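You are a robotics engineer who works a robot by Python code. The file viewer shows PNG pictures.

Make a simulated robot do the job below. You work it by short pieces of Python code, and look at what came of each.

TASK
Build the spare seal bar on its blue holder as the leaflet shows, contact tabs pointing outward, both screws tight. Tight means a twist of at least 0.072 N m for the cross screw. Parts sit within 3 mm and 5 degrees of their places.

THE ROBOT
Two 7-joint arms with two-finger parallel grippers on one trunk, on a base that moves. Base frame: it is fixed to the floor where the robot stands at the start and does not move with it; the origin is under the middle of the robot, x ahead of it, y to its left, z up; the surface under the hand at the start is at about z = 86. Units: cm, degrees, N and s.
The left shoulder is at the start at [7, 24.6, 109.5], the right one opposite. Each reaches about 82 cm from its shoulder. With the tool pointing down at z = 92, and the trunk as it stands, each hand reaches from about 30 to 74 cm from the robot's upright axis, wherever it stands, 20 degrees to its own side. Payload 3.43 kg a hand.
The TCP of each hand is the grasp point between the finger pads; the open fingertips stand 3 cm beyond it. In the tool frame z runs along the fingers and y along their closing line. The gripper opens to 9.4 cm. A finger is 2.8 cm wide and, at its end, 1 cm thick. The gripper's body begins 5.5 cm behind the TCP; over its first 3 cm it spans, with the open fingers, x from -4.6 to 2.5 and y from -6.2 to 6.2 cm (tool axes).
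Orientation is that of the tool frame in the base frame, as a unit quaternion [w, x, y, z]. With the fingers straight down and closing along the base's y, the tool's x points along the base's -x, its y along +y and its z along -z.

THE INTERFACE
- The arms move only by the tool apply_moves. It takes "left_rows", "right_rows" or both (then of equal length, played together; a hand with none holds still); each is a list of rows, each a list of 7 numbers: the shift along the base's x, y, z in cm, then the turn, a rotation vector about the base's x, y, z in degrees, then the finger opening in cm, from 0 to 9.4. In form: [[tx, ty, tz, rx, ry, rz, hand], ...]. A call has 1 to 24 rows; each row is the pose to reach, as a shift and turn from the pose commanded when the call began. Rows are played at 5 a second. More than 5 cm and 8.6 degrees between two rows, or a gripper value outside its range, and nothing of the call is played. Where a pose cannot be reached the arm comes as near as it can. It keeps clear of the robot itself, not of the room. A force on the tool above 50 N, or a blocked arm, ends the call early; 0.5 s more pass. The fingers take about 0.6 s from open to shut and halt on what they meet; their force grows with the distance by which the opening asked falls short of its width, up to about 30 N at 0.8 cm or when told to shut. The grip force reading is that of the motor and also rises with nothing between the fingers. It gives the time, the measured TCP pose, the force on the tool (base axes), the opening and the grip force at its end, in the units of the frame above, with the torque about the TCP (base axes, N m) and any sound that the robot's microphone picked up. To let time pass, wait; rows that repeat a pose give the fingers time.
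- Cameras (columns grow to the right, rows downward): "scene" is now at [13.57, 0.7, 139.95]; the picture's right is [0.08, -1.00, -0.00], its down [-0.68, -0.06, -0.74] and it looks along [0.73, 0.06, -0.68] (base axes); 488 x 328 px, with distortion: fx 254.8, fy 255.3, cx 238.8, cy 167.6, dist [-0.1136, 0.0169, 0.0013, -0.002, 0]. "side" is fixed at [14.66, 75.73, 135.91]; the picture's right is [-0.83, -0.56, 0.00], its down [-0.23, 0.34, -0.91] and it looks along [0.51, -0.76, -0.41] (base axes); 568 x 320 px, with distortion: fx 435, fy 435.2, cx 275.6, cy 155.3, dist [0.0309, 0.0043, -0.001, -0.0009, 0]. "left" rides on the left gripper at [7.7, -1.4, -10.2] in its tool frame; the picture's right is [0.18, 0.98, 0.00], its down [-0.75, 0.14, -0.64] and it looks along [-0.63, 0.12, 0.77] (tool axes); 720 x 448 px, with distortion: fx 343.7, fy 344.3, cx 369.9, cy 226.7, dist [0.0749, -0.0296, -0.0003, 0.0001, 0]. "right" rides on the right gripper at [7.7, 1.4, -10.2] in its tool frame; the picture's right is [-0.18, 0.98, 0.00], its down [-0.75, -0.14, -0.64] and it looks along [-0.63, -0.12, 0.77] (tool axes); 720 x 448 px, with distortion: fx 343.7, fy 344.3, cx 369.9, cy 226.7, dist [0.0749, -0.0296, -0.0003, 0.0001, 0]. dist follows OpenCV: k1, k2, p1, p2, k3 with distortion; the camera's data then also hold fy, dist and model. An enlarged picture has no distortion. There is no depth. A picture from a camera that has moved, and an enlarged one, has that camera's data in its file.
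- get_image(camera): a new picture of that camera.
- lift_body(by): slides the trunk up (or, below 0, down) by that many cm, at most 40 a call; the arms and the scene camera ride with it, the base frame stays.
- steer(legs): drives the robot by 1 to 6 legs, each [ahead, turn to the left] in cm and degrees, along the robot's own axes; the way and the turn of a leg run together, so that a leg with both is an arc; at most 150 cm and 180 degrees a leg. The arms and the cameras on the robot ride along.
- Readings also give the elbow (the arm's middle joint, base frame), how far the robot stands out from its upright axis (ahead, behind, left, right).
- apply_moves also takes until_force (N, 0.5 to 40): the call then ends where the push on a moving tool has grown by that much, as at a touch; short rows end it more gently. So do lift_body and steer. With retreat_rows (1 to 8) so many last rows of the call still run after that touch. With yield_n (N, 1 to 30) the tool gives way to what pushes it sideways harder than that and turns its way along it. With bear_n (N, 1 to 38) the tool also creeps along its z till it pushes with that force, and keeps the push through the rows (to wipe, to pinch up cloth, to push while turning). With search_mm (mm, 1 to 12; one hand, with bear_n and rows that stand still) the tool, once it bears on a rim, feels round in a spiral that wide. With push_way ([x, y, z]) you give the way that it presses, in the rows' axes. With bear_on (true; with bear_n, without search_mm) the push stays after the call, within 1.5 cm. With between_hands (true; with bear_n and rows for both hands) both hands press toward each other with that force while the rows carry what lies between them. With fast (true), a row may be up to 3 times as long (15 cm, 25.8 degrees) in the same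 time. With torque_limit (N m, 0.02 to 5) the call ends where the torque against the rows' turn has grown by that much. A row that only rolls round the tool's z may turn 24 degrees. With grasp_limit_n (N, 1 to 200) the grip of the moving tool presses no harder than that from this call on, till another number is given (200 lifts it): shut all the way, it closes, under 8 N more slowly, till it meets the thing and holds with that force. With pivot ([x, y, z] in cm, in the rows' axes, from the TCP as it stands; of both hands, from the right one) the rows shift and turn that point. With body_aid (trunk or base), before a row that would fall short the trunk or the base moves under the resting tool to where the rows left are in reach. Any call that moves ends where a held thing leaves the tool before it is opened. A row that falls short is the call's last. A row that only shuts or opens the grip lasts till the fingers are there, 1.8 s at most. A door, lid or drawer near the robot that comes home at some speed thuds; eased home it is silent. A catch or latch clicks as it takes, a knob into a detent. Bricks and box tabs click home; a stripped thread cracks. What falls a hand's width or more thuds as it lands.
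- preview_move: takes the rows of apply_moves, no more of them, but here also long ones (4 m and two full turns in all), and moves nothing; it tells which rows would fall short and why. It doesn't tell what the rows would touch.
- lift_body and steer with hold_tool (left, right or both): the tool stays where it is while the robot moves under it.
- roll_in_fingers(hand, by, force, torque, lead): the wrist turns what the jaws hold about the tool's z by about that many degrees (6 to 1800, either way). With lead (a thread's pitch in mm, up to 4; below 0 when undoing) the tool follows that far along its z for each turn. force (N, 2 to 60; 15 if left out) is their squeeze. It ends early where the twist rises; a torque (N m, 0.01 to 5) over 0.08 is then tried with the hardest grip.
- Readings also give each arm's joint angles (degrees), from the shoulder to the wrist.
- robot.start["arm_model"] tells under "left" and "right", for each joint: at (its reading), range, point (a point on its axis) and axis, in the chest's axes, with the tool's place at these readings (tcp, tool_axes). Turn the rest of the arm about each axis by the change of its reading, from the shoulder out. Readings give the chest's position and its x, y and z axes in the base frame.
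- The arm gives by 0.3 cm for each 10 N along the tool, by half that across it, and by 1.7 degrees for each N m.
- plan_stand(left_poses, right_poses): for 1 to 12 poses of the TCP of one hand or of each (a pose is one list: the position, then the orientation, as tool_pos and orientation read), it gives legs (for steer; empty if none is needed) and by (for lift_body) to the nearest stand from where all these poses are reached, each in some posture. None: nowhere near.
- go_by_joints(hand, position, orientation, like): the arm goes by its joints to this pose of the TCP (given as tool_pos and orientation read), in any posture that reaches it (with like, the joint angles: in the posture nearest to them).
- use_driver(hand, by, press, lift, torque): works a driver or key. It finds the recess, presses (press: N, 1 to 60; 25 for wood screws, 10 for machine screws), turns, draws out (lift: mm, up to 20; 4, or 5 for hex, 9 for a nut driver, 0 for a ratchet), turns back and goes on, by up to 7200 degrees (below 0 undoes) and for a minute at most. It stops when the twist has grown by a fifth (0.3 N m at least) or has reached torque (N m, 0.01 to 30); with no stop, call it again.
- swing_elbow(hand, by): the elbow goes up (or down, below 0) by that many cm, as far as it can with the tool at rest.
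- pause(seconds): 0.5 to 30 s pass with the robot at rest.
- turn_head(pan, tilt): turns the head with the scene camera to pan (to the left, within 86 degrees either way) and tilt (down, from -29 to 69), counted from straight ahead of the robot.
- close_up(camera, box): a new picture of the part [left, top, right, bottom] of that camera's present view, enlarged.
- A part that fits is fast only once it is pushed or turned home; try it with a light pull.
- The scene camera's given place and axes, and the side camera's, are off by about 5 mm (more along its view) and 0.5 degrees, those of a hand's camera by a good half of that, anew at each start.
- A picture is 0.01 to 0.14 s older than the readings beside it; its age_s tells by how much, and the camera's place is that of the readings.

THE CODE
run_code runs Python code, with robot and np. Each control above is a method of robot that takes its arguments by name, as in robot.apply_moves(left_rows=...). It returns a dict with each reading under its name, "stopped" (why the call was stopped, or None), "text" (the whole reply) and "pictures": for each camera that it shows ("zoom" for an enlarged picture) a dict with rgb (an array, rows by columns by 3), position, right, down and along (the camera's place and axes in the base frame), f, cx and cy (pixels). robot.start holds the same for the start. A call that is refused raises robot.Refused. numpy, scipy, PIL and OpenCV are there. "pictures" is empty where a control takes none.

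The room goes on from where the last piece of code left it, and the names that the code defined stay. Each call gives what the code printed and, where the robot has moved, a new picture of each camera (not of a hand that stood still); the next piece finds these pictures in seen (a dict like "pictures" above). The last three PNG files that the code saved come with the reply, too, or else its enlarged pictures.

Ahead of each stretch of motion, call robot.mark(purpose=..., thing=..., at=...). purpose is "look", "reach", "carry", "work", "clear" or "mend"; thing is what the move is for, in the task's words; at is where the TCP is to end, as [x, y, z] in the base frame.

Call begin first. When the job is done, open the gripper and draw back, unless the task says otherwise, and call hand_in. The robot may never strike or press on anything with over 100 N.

Request:
begin()

```text
The code runs in /workdir/runs/start0.
time: 0.0
left_tool_pos: [52.81, 9.66, 115.07]
left_orientation: [0.0, -0.119, 0.993, 0.0]
left_contact_force: [-1.1, 0.6, -0.1]
left_torque: [0.0, 0.0, 0.01]
left_finger_gap: 9.4
left_finger_force: 0.0
left_joint angles: [153.8, 0.4, 26.8, 72.1, 19.7, -101.9, 70.6]
left_elbow: [22.25, 23.43, 134.45]
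right_tool_pos: [56.13, -25.89, 116.98]
right_orientation: [0.0, -0.117, 0.993, 0.0]
right_contact_force: [0.5, -1.3, 0.8]
right_torque: [0.02, 0.03, -0.04]
right_finger_gap: 9.42
right_finger_force: 0.1
right_joint angles: [151.8, 13.0, 16.6, 65.3, 125.8, 109.4, 140.4]
right_elbow: [22.89, -30.41, 133.25]
trunk travel left (down, up): [-67.5, 16.5]
robot x, y, heading: [0.25, -0.03, 0.1]
stands out: [61.7, 27.2, 30.9, 36.8]
chest position: [0.07, -0.02, 109.45]
chest axes: [[1.0, 0.0, -0.0002], [0.0, 1.0, 0.0001], [0.0002, -0.0001, 1.0]]
head pan, tilt: [4.7, 42.6]
at 0 s; pictures: scene, right, left, side
```

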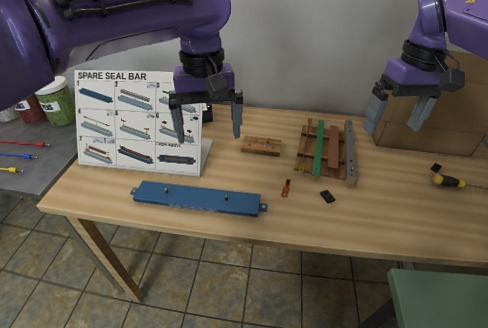

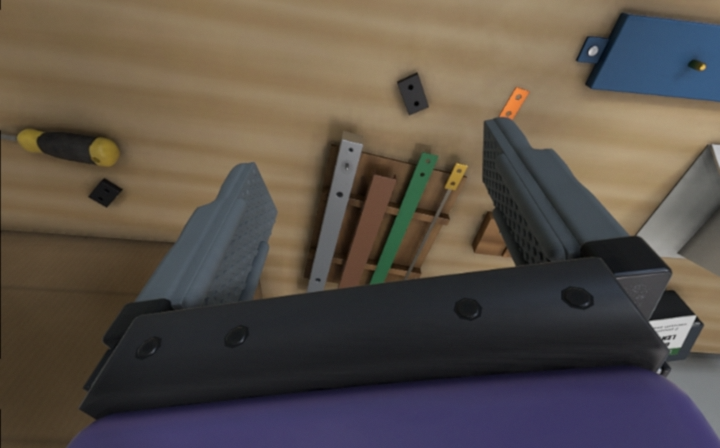

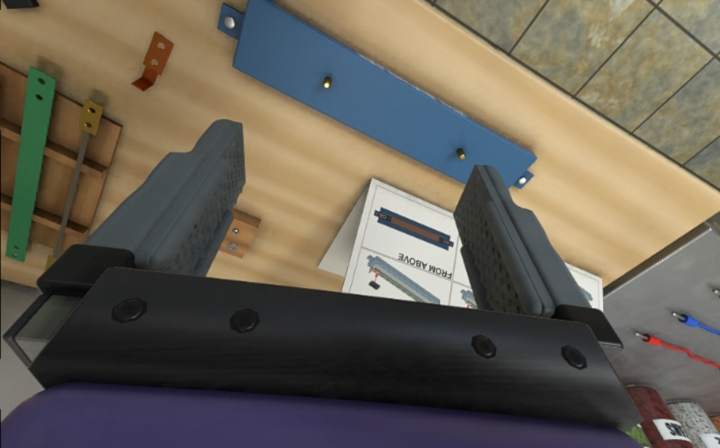

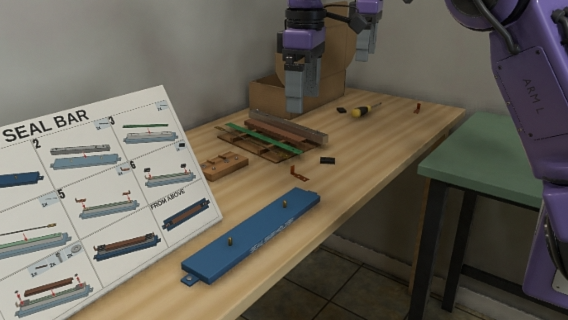

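```python
from PIL import Image
import cv2
print(robot.start.keys())
def cu(cam, box, name):
    r = robot.close_up(camera=cam, box=box)
    p = r['pictures']['zoom']
    Image.fromarray(p['rgb']).save(name)
    return p
p=cu('scene',[70,62,215,182],'a.png'); print(p['rgb'].shape, {k:v for k,v in p.items() if k!='rgb'})
p=cu('side',[0,80,230,320],'b.png'); print(p['rgb'].shape)
p=cu('scene',[230,105,375,215],'c.png')
```

```text
dict_keys(['stopped', 'text', 'time', 'left_tool_pos', 'left_orientation', 'left_contact_force', 'left_torque', 'left_finger_gap', 'left_finger_force', 'left_joint angles', 'left_elbow', 'right_tool_pos', 'right_orientation', 'right_contact_force', 'right_torque', 'right_finger_gap', 'right_finger_force', 'right_joint angles', 'right_elbow', 'trunk travel left (down, up)', 'robot x, y, heading', 'stands out', 'chest position', 'chest axes', 'head pan, tilt', 'pictures', 'arm_model'])
(327, 488, 3) {'position': array([ 13.57,   0.7 , 139.95]), 'right': array([ 8.250e-02, -9.966e-01, -1.000e-04]), 'down': array([-0.675 , -0.0559, -0.7357]), 'along': array([ 0.7332,  0.0608, -0.6773]), 'f': 649.6, 'cx': 505.1, 'cy': 289.4, 'age_s': 0.037}
(319, 568, 3)
at 0 s; pictures: a.png, b.png, c.png
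```

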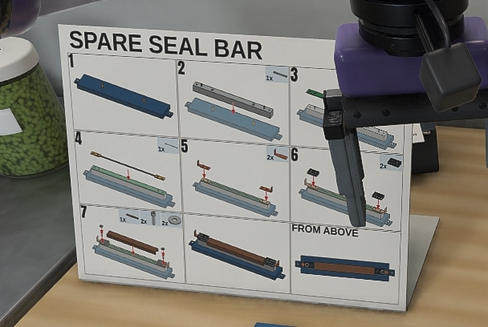

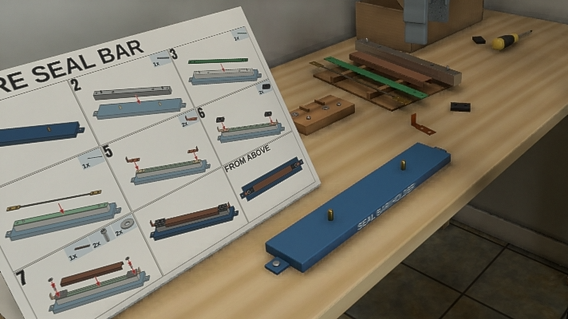

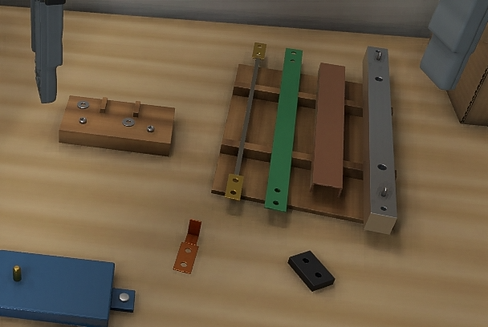

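```python
def multi(items, name, cols=2, scale=1.0):
    ims=[]
    for cam,box in items:
        r = robot.close_up(camera=cam, box=box)
        im=r['pictures']['zoom']['rgb']
        if scale!=1: im=cv2.resize(im,None,fx=scale,fy=scale,interpolation=cv2.INTER_CUBIC)
        ims.append(im)
    h=max(i.shape[0] for i in ims); w=max(i.shape[1] for i in ims)
    rows=(len(ims)+cols-1)//cols
    out=np.zeros((rows*h,cols*w,3),np.uint8)
    for k,i in enumerate(ims):
        out[(k//cols)*h:(k//cols)*h+i.shape[0],(k%cols)*w:(k%cols)*w+i.shape[1]]=i
    Image.fromarray(out).save(name)
multi([('side',[30,125,125,180]),('side',[100,105,195,160]),('side',[0,205,95,270]),('side',[60,180,155,235]),('side',[120,155,215,210]),('side',[0,255,100,320])],'a.png',2,1.3)
multi([('side',[80,220,175,275]),('side',[140,185,235,240]),('scene',[72,138,122,172]),('scene',[112,138,162,172]),('scene',[152,138,202,172]),('scene',[112,110,162,144])],'b.png',2,1.3)
multi([('left',[355,185,475,265]),('left',[355,235,475,310]),('side',[190,140,265,185]),('scene',[235,125,290,162])],'c.png',2,1.1)
```

```text
at 0 s; pictures: a.png, b.png, c.png
```

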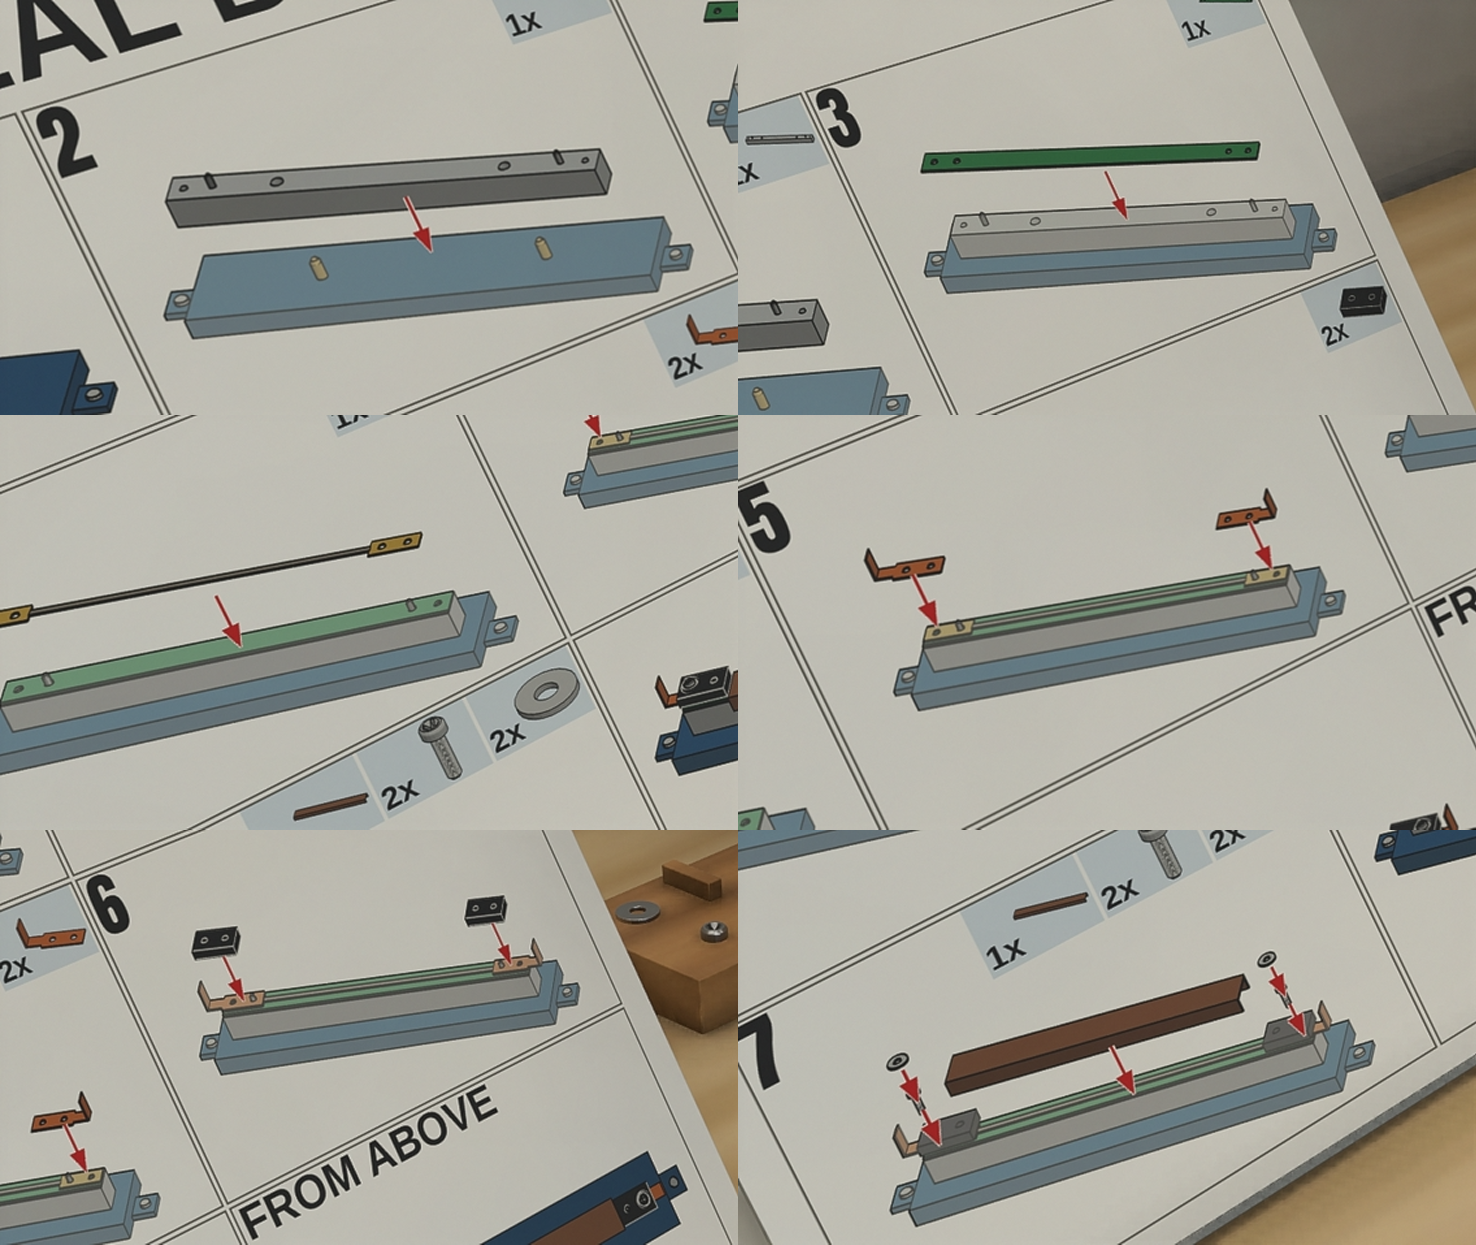

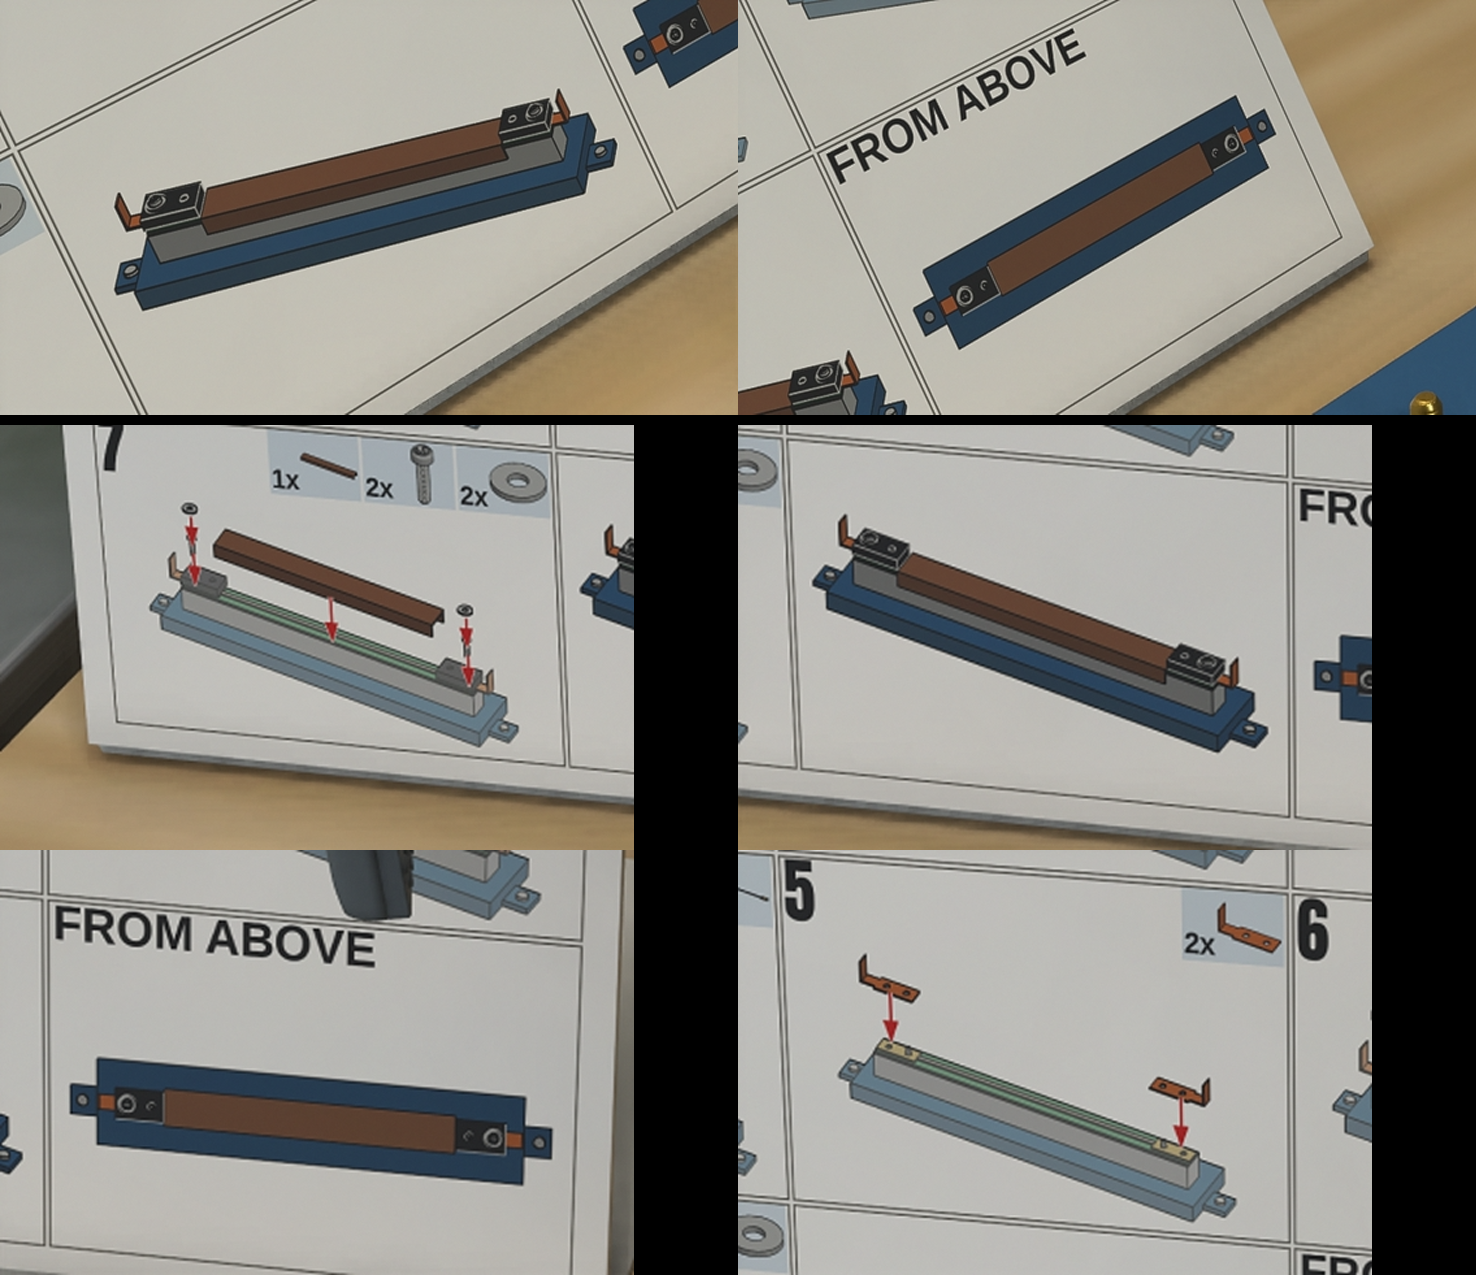

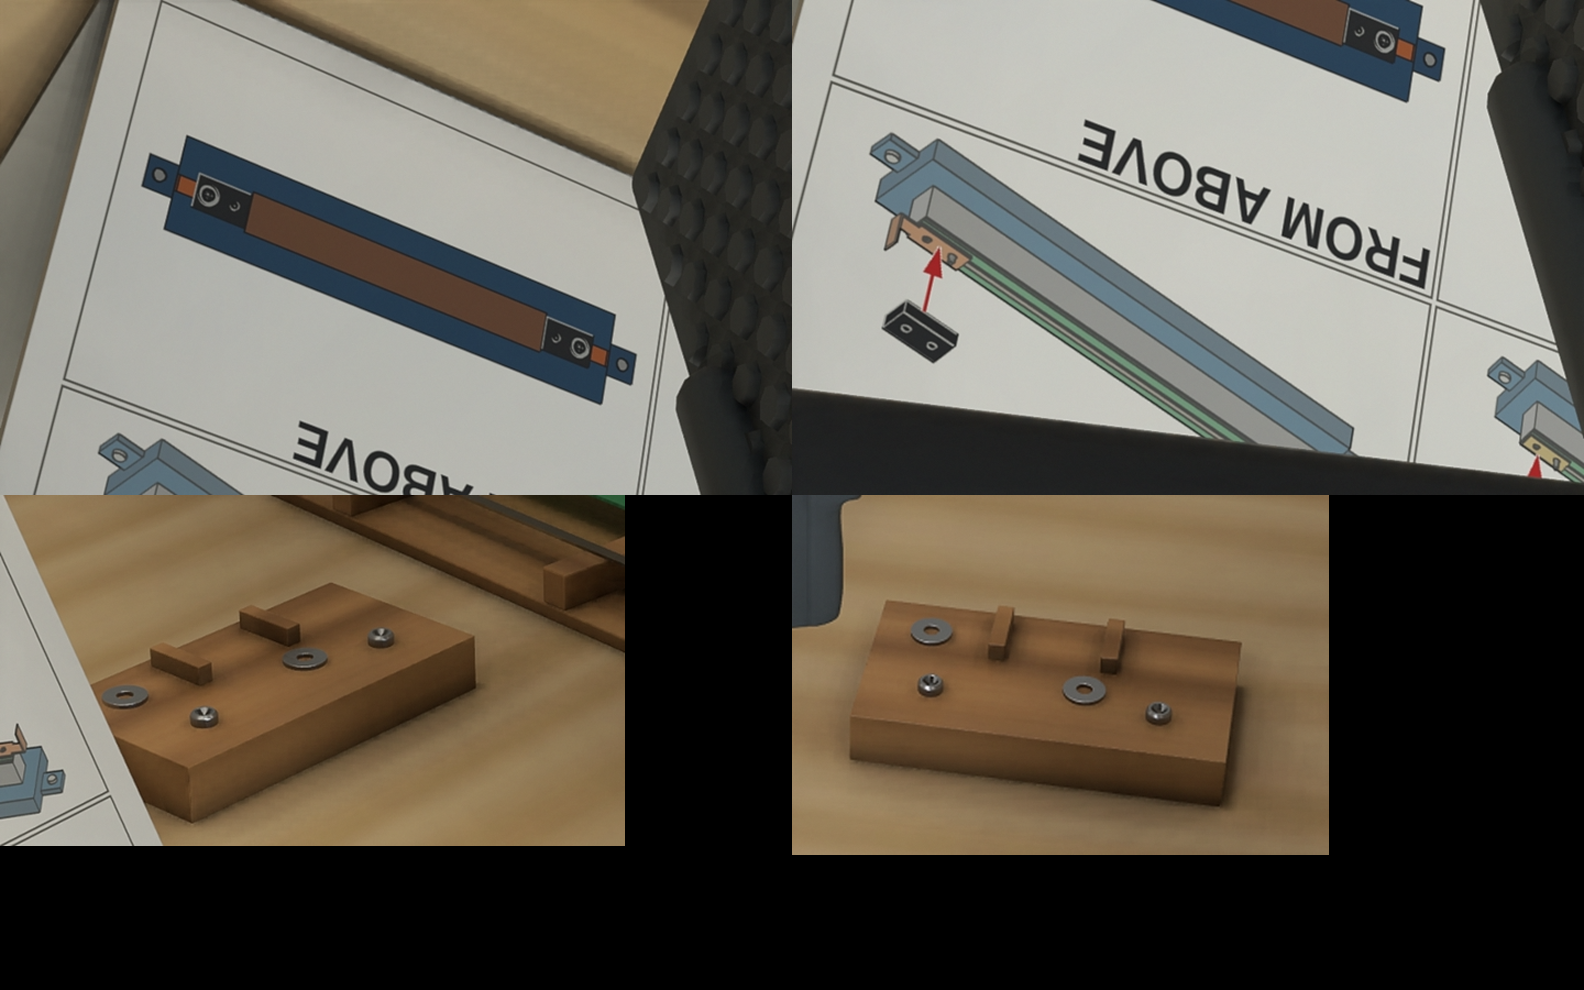

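```python
multi([('side',[325,85,445,150]),('scene',[410,140,488,200]),('right',[0,110,140,220]),('side',[400,92,440,118])],'a.png',2,1.3)
multi([('right',[295,120,475,300]),('left',[0,50,180,270])],'b.png',2,1.4)
multi([('right',[380,60,540,140]),('left',[110,20,260,110]),('left',[210,190,290,270]),('right',[565,0,720,110])],'c.png',2,1.1)
for k,v in robot.start['pictures'].items(): print(k,{a:b for a,b in v.items() if a!='rgb'})
print(robot.start['arm_model'])
```

```text
scene {'position': array([ 13.57,   0.7 , 139.95]), 'right': array([ 8.250e-02, -9.966e-01, -1.000e-04]), 'down': array([-0.675 , -0.0559, -0.7357]), 'along': array([ 0.7332,  0.0608, -0.6773]), 'f': 254.8, 'cx': 238.8, 'cy': 167.6, 'fy': 255.3, 'dist': array([-0.1136,  0.0169,  0.0013, -0.002 ,  0.    ]), 'model': 'radial', 'age_s': 0.037}
right {'position': array([ 48.38, -26.31, 127.3 ]), 'right': array([-0.0522,  0.9986,  0.0015]), 'down': array([0.7663, 0.0391, 0.6413]), 'along': array([ 0.6404,  0.0347, -0.7673]), 'f': 343.7, 'cx': 369.9, 'cy': 226.7, 'fy': 344.3, 'dist': array([ 0.0749, -0.0296, -0.0003,  0.0001,  0.    ]), 'model': 'radial', 'age_s': 0.031}
left {'position': array([ 45.51,   6.41, 125.05]), 'right': array([-4.100e-01,  9.121e-01,  5.000e-04]), 'down': array([0.6996, 0.3141, 0.6418]), 'along': array([ 0.5852,  0.2634, -0.7669]), 'f': 343.7, 'cx': 369.9, 'cy': 226.7, 'fy': 344.3, 'dist': array([ 0.0749, -0.0296, -0.0003,  0.0001,  0.    ]), 'model': 'radial', 'age_s': 0.025}
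side {'position': array([ 14.66,  75.73, 135.91]), 'right': array([-0.8298, -0.558 ,  0.    ]), 'down': array([-0.2296,  0.3415, -0.9114]), 'along': array([ 0.5086, -0.7563, -0.4115]), 'f': 435.0, 'cx': 275.6, 'cy': 155.3, 'fy': 435.2, 'dist': array([ 0.0309,  0.0043, -0.001 , -0.0009,  0.    ]), 'model': 'radial', 'age_s': 0.089}
{'left': {'at': [153.78, 0.43, 26.85, 72.06, 19.72, -101.86, 70.63], 'range': [[-66.0, 170.0], [-23.0, 147.0], [-147.0, 147.0], [2.0, 144.0], [-164.0, 164.0], [-164.0, 164.0], [-172.0, 172.0]], 'point': [[6.98, 17.71, 0.01], [6.98, 24.64, 0.01], [10.82, 24.7, 7.8], [22.15, 23.51, 24.82], [32.29, 19.38, 26.69], [52.73, 9.66, 24.51], [52.74, 9.66, 19.01]], 'axis': [[0.0, -1.0, 0.0001], [-0.8972, 0.0, 0.4417], [-0.4417, -0.0076, -0.8971], [0.4022, 0.8922, -0.2055], [-0.899, 0.4273, 0.0957], [-0.7269, -0.4708, 0.4999], [-0.0004, 0.0001, 1.0]], 'slides': [False, False, False, False, False, False, False], 'tcp': [52.74, 9.65, 5.51], 'tool_axes': [[-0.9721, -0.2346, -0.0004], [-0.2346, 0.9721, -0.0002], [0.0004, -0.0001, -1.0]]}, 'right': {'at': [151.82, 13.03, 16.61, 65.28, 125.79, 109.36, 140.39], 'range': [[-66.0, 170.0], [-23.0, 147.0], [-147.0, 147.0], [2.0, 144.0], [-164.0, 164.0], [-164.0, 164.0], [-172.0, 172.0]], 'point': [[6.98, -17.7, 0.01], [6.98, -24.62, 0.01], [10.98, -26.58, 7.47], [22.9, -30.32, 23.7], [33.62, -29.57, 26.51], [56.07, -25.96, 26.5], [56.08, -25.96, 21.0]], 'axis': [[0.0, -1.0, 0.0001], [0.8815, 0.0, -0.4721], [0.46, -0.2253, 0.8589], [-0.1501, 0.9336, 0.3253], [0.9873, 0.1588, -0.0003], [0.3814, 0.7778, -0.4996], [0.0013, 0.0, -1.0]], 'slides': [False, False, False, False, False, False, False], 'tcp': [56.1, -25.96, 7.5], 'tool_axes': [[-0.9722, -0.234, -0.0013], [-0.234, 0.9722, -0.0003], [0.0013, 0.0, -1.0]]}}
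at 0 s; pictures: a.png, c.png
```

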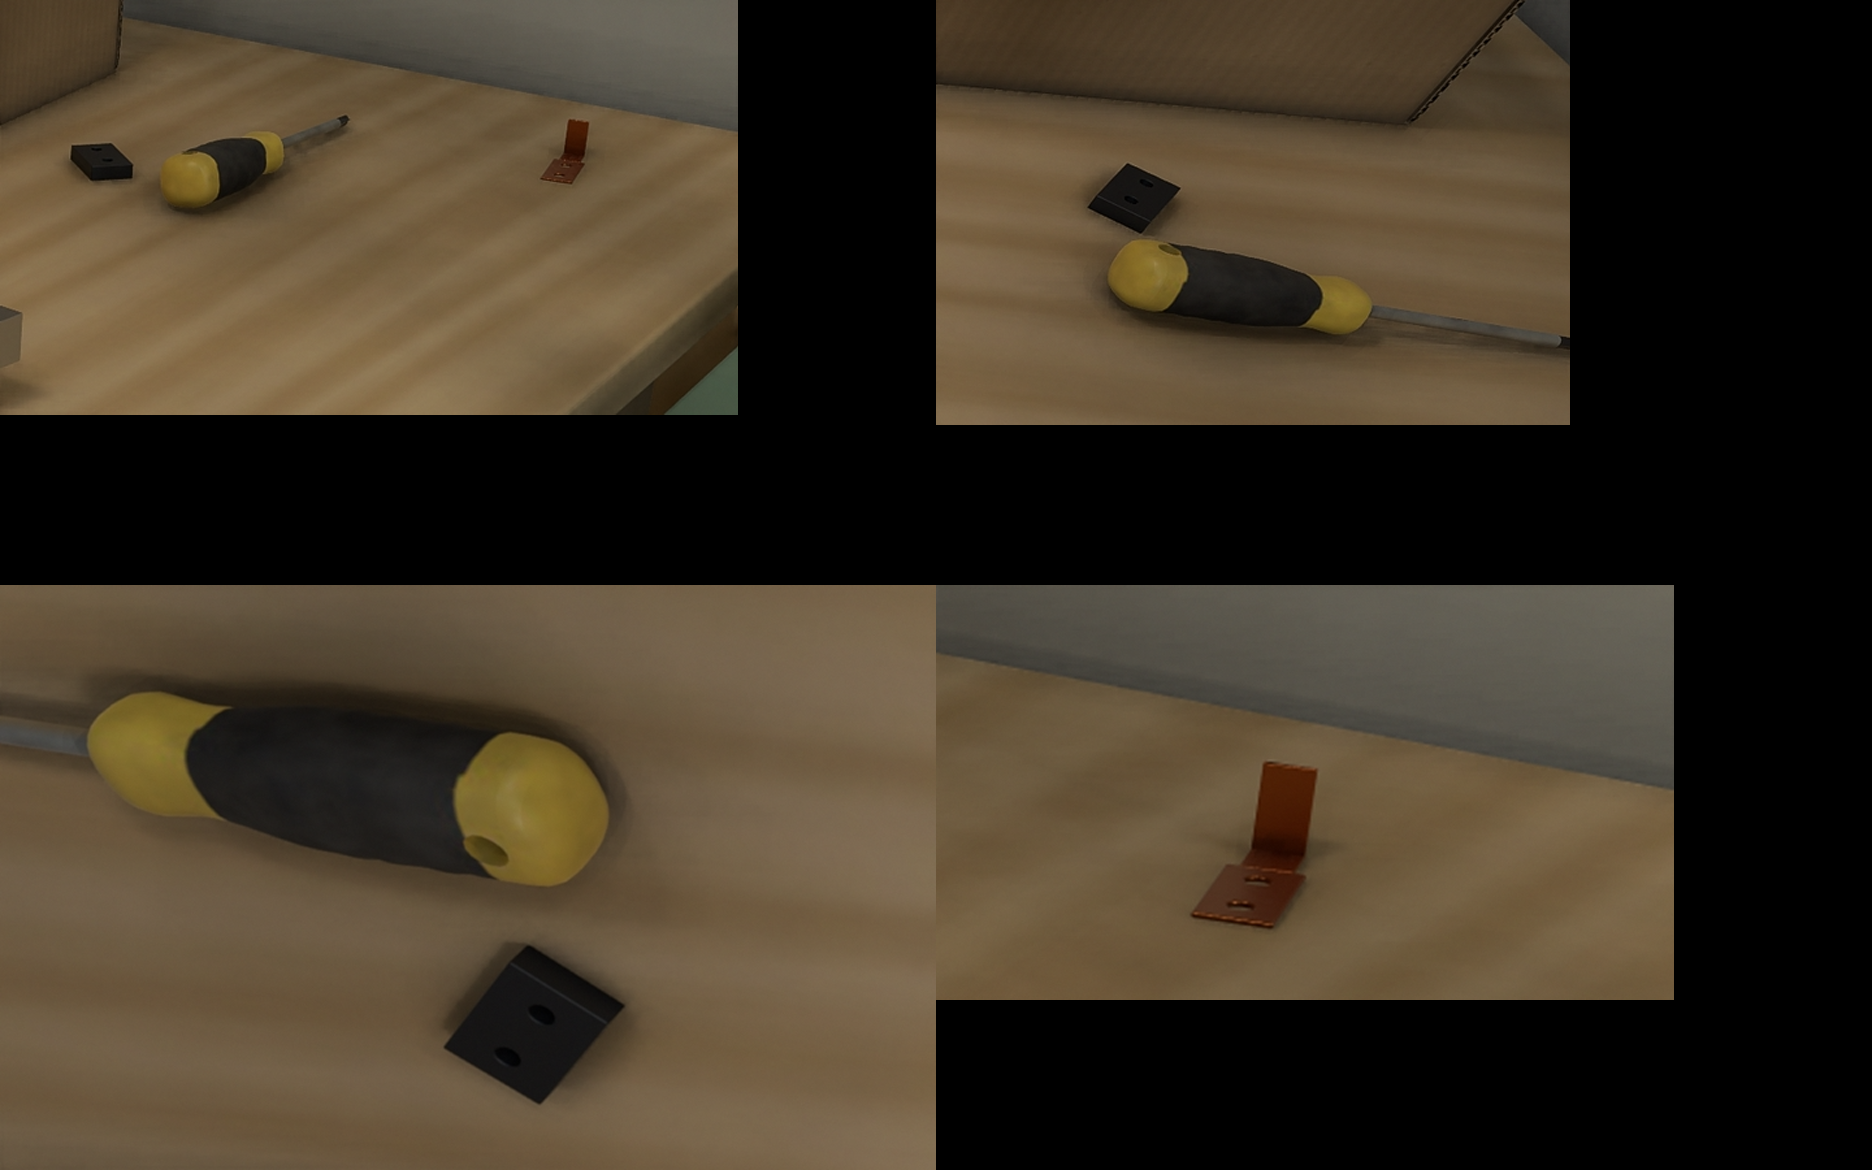

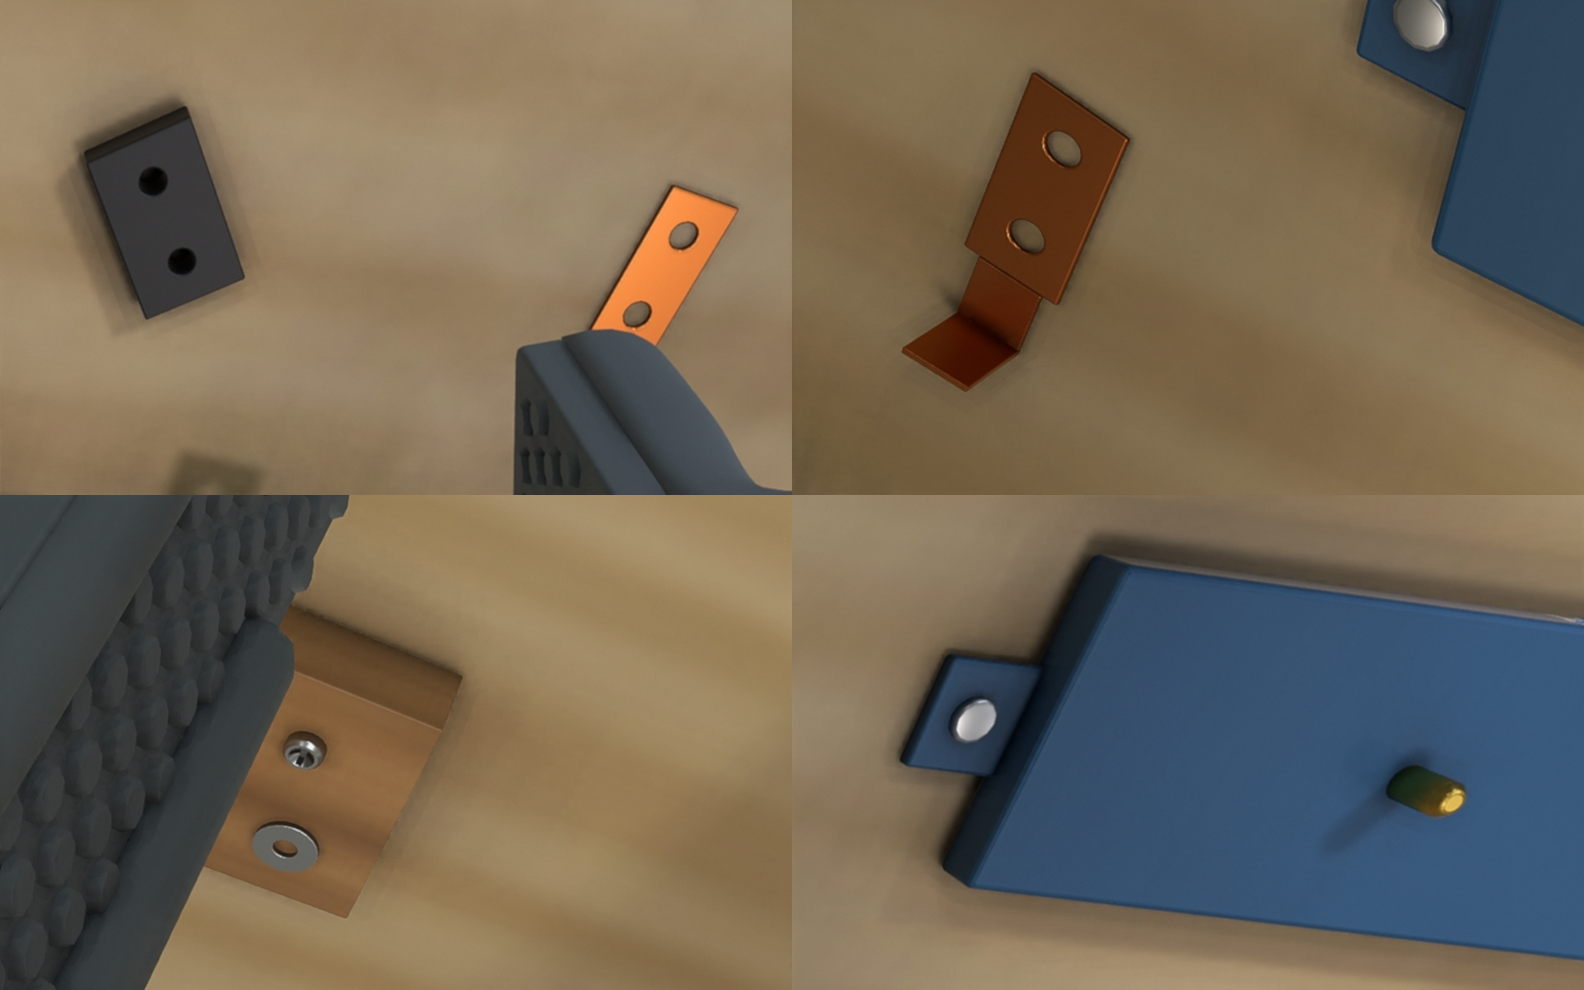

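View /workdir/runs/start0/b.png

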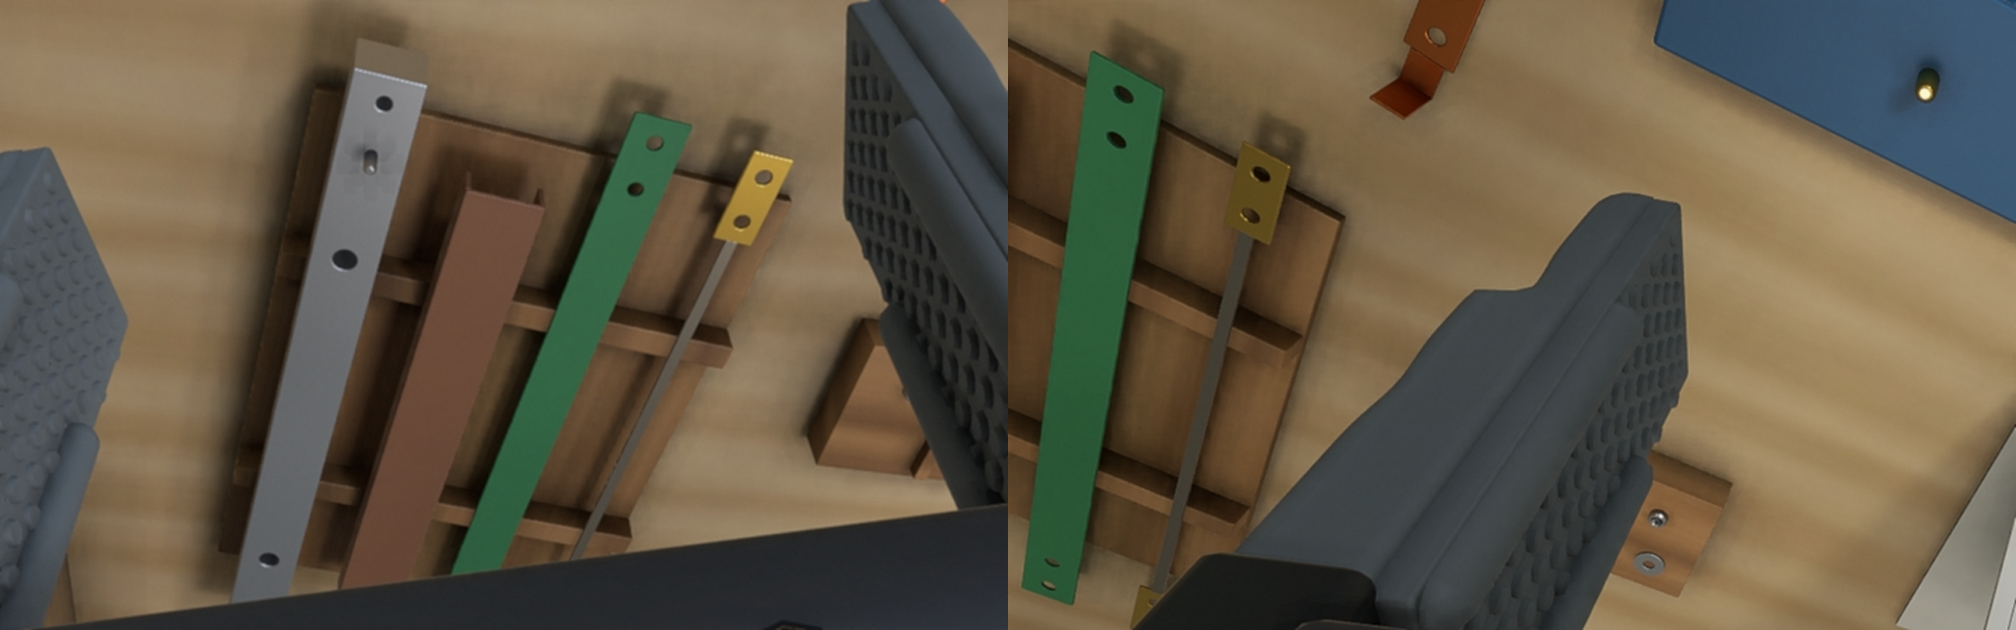

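```python
import time
from scipy.spatial.transform import Rotation as Rot
from scipy.optimize import least_squares
np.set_printoptions(precision=3, suppress=True, linewidth=160)
def Rc(p): 
    M=np.array([p['right'],p['down'],p['along']],float)
    U,S,Vt=np.linalg.svd(M); return U@Vt
def Kof(p): return np.array([[p['f'],0,p['cx']],[0,p.get('fy',p['f']),p['cy']],[0,0,1.]])
def Dof(p): return np.array(p.get('dist',np.zeros(5)),float)
def proj(p,X):
    X=np.asarray(X,float); sh=X.shape[:-1]
    Xc=(X.reshape(-1,3)-p['position'])@Rc(p).T
    x=Xc[:,0]/Xc[:,2]; y=Xc[:,1]/Xc[:,2]
    k1,k2,p1,p2,k3=Dof(p); r2=x*x+y*y; g=1+k1*r2+k2*r2**2+k3*r2**3
    xd=x*g+2*p1*x*y+p2*(r2+2*x*x); yd=y*g+p1*(r2+2*y*y)+2*p2*x*y
    K=Kof(p)
    return np.stack([K[0,0]*xd+K[0,2],K[1,1]*yd+K[1,2]],-1).reshape(sh+(2,))
def ray(p,uv):
    q=cv2.undistortPointsIter(np.array([[uv]],float),Kof(p),Dof(p),None,None,(3,50,1e-9))[0,0]
    d=Rc(p).T@np.array([q[0],q[1],1.]); return d/np.linalg.norm(d)
def onz(p,uv,z):
    d=ray(p,uv); t=(z-p['position'][2])/d[2]; return p['position']+t*d
def tri(obs):
    A=np.zeros((3,3)); b=np.zeros(3)
    for p,uv in obs:
        d=ray(p,uv); M=np.eye(3)-np.outer(d,d); A+=M; b+=M@p['position']
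    X=np.linalg.solve(A,b)
    return X,[float(np.linalg.norm(np.cross(X-p['position'],ray(p,uv)))) for p,uv in obs]
P0=robot.start['pictures']
S,Sd,L,R_=P0['scene'],P0['side'],P0['left'],P0['right']
print('pinR',tri([(S,(226.5,196.5)),(Sd,(285.5,200)),(L,(327,85)),(R_,(702,68))]))
print('pinR LR',tri([(L,(327,85)),(R_,(702,68))]))
print('pinL',tri([(S,(166,188)),(Sd,(229.5,237)),(L,(462,157))]))
print('boltR',tri([(S,(264,207.5)),(L,(229,22)),(R_,(593,51))]))
print('tabhole',tri([(L,(161,47)),(R_,(518,101))]))
for n,uv in dict(tab1=(286,190),clamp1=(328,196),clamp2=(436,167),drv=(437,180),drv2=(466,185),block=(261,147),barN=(352,180),barF=(349,123)).items(): print(n,onz(S,uv,86.5))
print('tab2',onz(Sd,(417,111),86))
print('tip',onz(Sd,(381,103),87),onz(Sd,(356,113),87.3))
print('green table',onz(S,(392,270),86),onz(S,(392,270),80),onz(Sd,(418,165),86),onz(Sd,(418,165),80))
print(tri([(S,(391,271)),(Sd,(417,164))]))
for uv in [(40,208),(488,262),(300,243),(80,165),(300,115)]: print(uv,onz(S,uv,86))
```

```text
pinR (array([57.68 ,  7.575, 89.074]), [0.34541432251616816, 0.22346994963642453, 0.3696685058551911, 0.2855519567106067])
pinR LR (array([57.496,  7.206, 89.919]), [0.027380207346223782, 0.02738020734621627])
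pinL (array([59.236, 24.518, 88.722]), [0.11099344446344037, 0.18813870599207885, 0.153484178487331])
boltR (array([56.814, -2.627, 86.81 ]), [0.5245553331286195, 0.4648963326635503, 0.30318854592523287])
tabhole (array([62.082, -8.545, 87.212]), [0.14488233297770345, 0.14488233297771258])
tab1 [63.195 -8.65  86.5  ]
clamp1 [ 61.814 -20.43   86.5  ]
clamp2 [ 77.316 -60.626  86.5  ]
drv [ 70.958 -57.759  86.5  ]
drv2 [ 69.427 -67.4    86.5  ]
block [82.35  -1.182 86.5  ]
barN [ 68.789 -28.988  86.5  ]
barF [101.002 -35.872  86.5  ]
tab2 [ 55.775 -76.244  86.   ]
tip [ 68.931 -75.105  87.   ] [ 71.482 -58.554  87.3  ]
green table [ 40.652 -32.156  86.   ] [ 43.664 -35.81   80.   ] [ 41.526 -31.853  86.   ] [ 44.756 -44.786  80.   ]
(array([ 41.261, -32.107,  85.811]), [0.6858481951569686, 0.6858481951569475])
(40, 208) [50.574 60.322 86.   ]
(488, 262) [ 43.013 -58.77   86.   ]
(300, 243) [ 46.651 -11.299  86.   ]
(80, 165) [68.98  57.887 86.   ]
(300, 115) [105.708 -16.845  86.   ]
at 0 s; pictures: none, as the robot has not moved
```

```python
import pickle, os
SIZE=dict(scene=(488,328),side=(568,320),left=(720,448),right=(720,448))
STATE={'r':robot.start}
VIEWS={}   # name -> dict(cam, full, tiles, reading)
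def zoom(cam,box):
    r=robot.close_up(camera=cam,box=[float(b) for b in box]); return r['pictures']['zoom']
def reading(r): return {k:v for k,v in r.items() if k not in('pictures','arm_model')}
def view(name,cam,pts=(),zf=6):
    """full picture plus enlarged tiles round the given 3D points"""
    r=robot.get_image(camera=cam); full=r['pictures'][cam]
    V=VIEWS.setdefault(name,dict(cam=cam,full=full,tiles=[],rd=reading(STATE['r'])))
    W,H=SIZE[cam]; w,h=W/zf,H/zf
    for X in pts:
        X=np.asarray(X,float)
        if (X-full['position'])@full['along']<1: continue
        u,v=proj(full,X)
        if not(0<u<W and 0<v<H): continue
        ok=False
        for t in V['tiles']:
            a,b=proj(t,X); hh,ww=t['rgb'].shape[:2]
            if 0.2*ww<a<0.8*ww and 0.2*hh<b<0.8*hh and t['f']>full['f']*zf*0.8: ok=True
        if ok: continue
        l=min(max(u-w/2,0),W-w); t_=min(max(v-h/2,0),H-h)
        V['tiles'].append(zoom(cam,[l,t_,l+w,t_+h]))
    return V
t0=time.time()
r=robot.get_image(camera='left'); print(r.keys(), r['text']); print(time.time()-t0)
t0=time.time()
z=zoom('left',[267,48,387,122.67]); print(time.time()-t0,z['rgb'].shape,{k:v for k,v in z.items() if k!='rgb'})
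print(repr(robot.start['left_tool_pos']),repr(robot.start['left_orientation']))
print(robot.start['text'])
```

```text
dict_keys(['stopped', 'text', 'taken', 'pictures']) taken
1.4598429203033447
0.8073127269744873 (450, 720, 3) {'position': array([ 45.51,   6.41, 125.05]), 'right': array([-0.41 ,  0.912,  0.001]), 'down': array([0.7  , 0.314, 0.642]), 'along': array([ 0.585,  0.263, -0.767]), 'f': 2085.6, 'cx': 617.0, 'cy': 1067.7, 'age_s': 0.025}
[52.81, 9.66, 115.07] [0.0, -0.119, 0.993, 0.0]
time: 0.0
left_tool_pos: [52.81, 9.66, 115.07]
left_orientation: [0.0, -0.119, 0.993, 0.0]
left_contact_force: [-1.1, 0.6, -0.1]
left_torque: [0.0, 0.0, 0.01]
left_finger_gap: 9.4
left_finger_force: 0.0
left_joint angles: [153.8, 0.4, 26.8, 72.1, 19.7, -101.9, 70.6]
left_elbow: [22.25, 23.43, 134.45]
right_tool_pos: [56.13, -25.89, 116.98]
right_orientation: [0.0, -0.117, 0.993, 0.0]
right_contact_force: [0.5, -1.3, 0.8]
right_torque: [0.02, 0.03, -0.04]
right_finger_gap: 9.42
right_finger_force: 0.1
right_joint angles: [151.8, 13.0, 16.6, 65.3, 125.8, 109.4, 140.4]
right_elbow: [22.89, -30.41, 133.25]
trunk travel left (down, up): [-67.5, 16.5]
robot x, y, heading: [0.25, -0.03, 0.1]
stands out: [61.7, 27.2, 30.9, 36.8]
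chest position: [0.07, -0.02, 109.45]
chest axes: [[1.0, 0.0, -0.0002], [0.0, 1.0, 0.0001], [0.0002, -0.0001, 1.0]]
head pan, tilt: [4.7, 42.6]
at 0 s; pictures: 032_zoom.png
```

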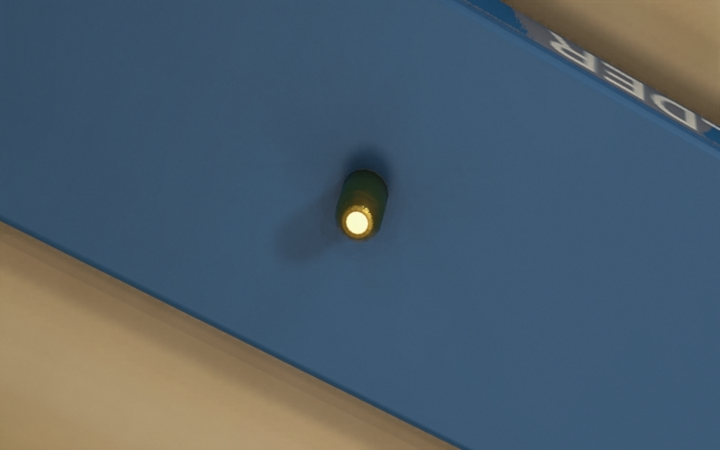

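```python
from PIL import ImageDraw
def grid(x0,x1,y0,y1,z,s): return [(x,y,z) for x in np.arange(x0,x1+.01,s) for y in np.arange(y0,y1+.01,s)]
base_pts=[(57.5,7.2,89.5),(59.2,24.3,89.5),(56.7,-2.6,86.8),(60.3,34.5,86.8),(62.5,-8.5,86.2),(61.8,-20.4,86.6),(66.5,-27.5,89),(70,-28,89),(68,-18,87.5),(68,-13.5,87.5),(69.5,-23,88.5),(80,2,88),(80,-4,88),(93,-31,89),(90,-30.5,89),(93,-21,87.5),(93,-16,87.5),(88,-26,88.5),(77,-60.6,86.6),(71,-58,87.3),(70,-66,87.3),(69,-75,87),(56,-76,86.3)]
t0=time.time()
for c in ['left','right','scene','side']:
    V=view('s0'+c,c,base_pts); print(c,len(V['tiles']),time.time()-t0)
def sample(V,X,pose=None,tiles_only=False):
    """colours of 3D points X (h,w,3) from the best tile of a view"""
    out=np.zeros(X.shape[:-1]+(3,),np.uint8); best=np.full(X.shape[:-1],-1.)
    for t in ([] if tiles_only else [V['full']])+V['tiles']:
        tt=t if pose is None else {**t,**pose}
        uv=proj(tt,X).astype(np.float32); h,w=t['rgb'].shape[:2]
        m=np.minimum(np.minimum(uv[...,0],w-1-uv[...,0]),np.minimum(uv[...,1],h-1-uv[...,1]))
        front=((X-tt['position'])@tt['along'])>0.3*np.linalg.norm(X-tt['position'],axis=-1)
        sc=np.where((m>0)&front,t['f']*10+np.minimum(m,200),-2)
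        if not (sc>best).any(): continue
        im=cv2.remap(t['rgb'],uv[...,0]-PO,uv[...,1]-PO,cv2.INTER_CUBIC,borderMode=cv2.BORDER_REPLICATE)
        k=sc>best; out[k]=im[k]; best[k]=sc[k]
    return out
PO=0.0
def ortho(V,c,hx,hy,res,pose=None,step=None,gain=1.0,marks=()):
    """top view: up=+x, left=+y"""
    nx,ny=int(2*hx/res),int(2*hy/res)
    xs=c[0]+hx-(np.arange(nx)+.5)*res; ys=c[1]+hy-(np.arange(ny)+.5)*res
    X=np.stack([np.repeat(xs[:,None],ny,1),np.repeat(ys[None],nx,0),np.full((nx,ny),c[2])],-1)
    im=sample(V,X,pose)
    if gain!=1: im=np.clip(255*(im/255.)**(1/gain),0,255).astype(np.uint8)
    I=Image.fromarray(im); d=ImageDraw.Draw(I,'RGBA')
    if step:
        for x in np.arange(np.ceil((c[0]-hx)/step)*step,c[0]+hx,step):
            v=(c[0]+hx-x)/res-.5; d.line([(0,v),(ny,v)],fill=(0,255,255,70)); d.text((2,v),'%g'%round(x,2),fill=(255,255,0))
        for y in np.arange(np.ceil((c[1]-hy)/step)*step,c[1]+hy,step):
            u=(c[1]+hy-y)/res-.5; d.line([(u,0),(u,nx)],fill=(0,255,255,70)); d.text((u+2,2),'%g'%round(y,2),fill=(255,255,0))
    for m in marks:
        u=(c[1]+hy-m[1])/res-.5; v=(c[0]+hx-m[0])/res-.5
        if len(m)>3: rr=m[3]/res; d.ellipse([u-rr,v-rr,u+rr,v+rr],outline=(255,0,255,200))
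        d.line([(u-4,v),(u+4,v)],fill=(255,0,0,255)); d.line([(u,v-4),(u,v+4)],fill=(255,0,0,255))
    return np.array(I)
def sheet(ims,name,cols=2):
    h=max(i.shape[0] for i in ims)+3; w=max(i.shape[1] for i in ims)+3
    rows=(len(ims)+cols-1)//cols
    out=np.zeros((rows*h,min(cols,len(ims))*w,3),np.uint8)
    for k,i in enumerate(ims): out[(k//cols)*h:(k//cols)*h+i.shape[0],(k%cols)*w:(k%cols)*w+i.shape[1]]=i
    Image.fromarray(out).save(name)
sheet([ortho(VIEWS['s0'+c],(79,-16,88),21,22,0.05,step=5) for c in ['scene','right','left','side']],'o1.png')
sheet([ortho(VIEWS['s0scene'],(70,-12,86),40,75,0.1,step=10)],'o2.png')
```

```text
left 12 12.282389402389526
right 14 28.83178687095642
scene 14 38.73097562789917
side 13 55.454455614089966
at 0 s; pictures: o1.png, o2.png
```

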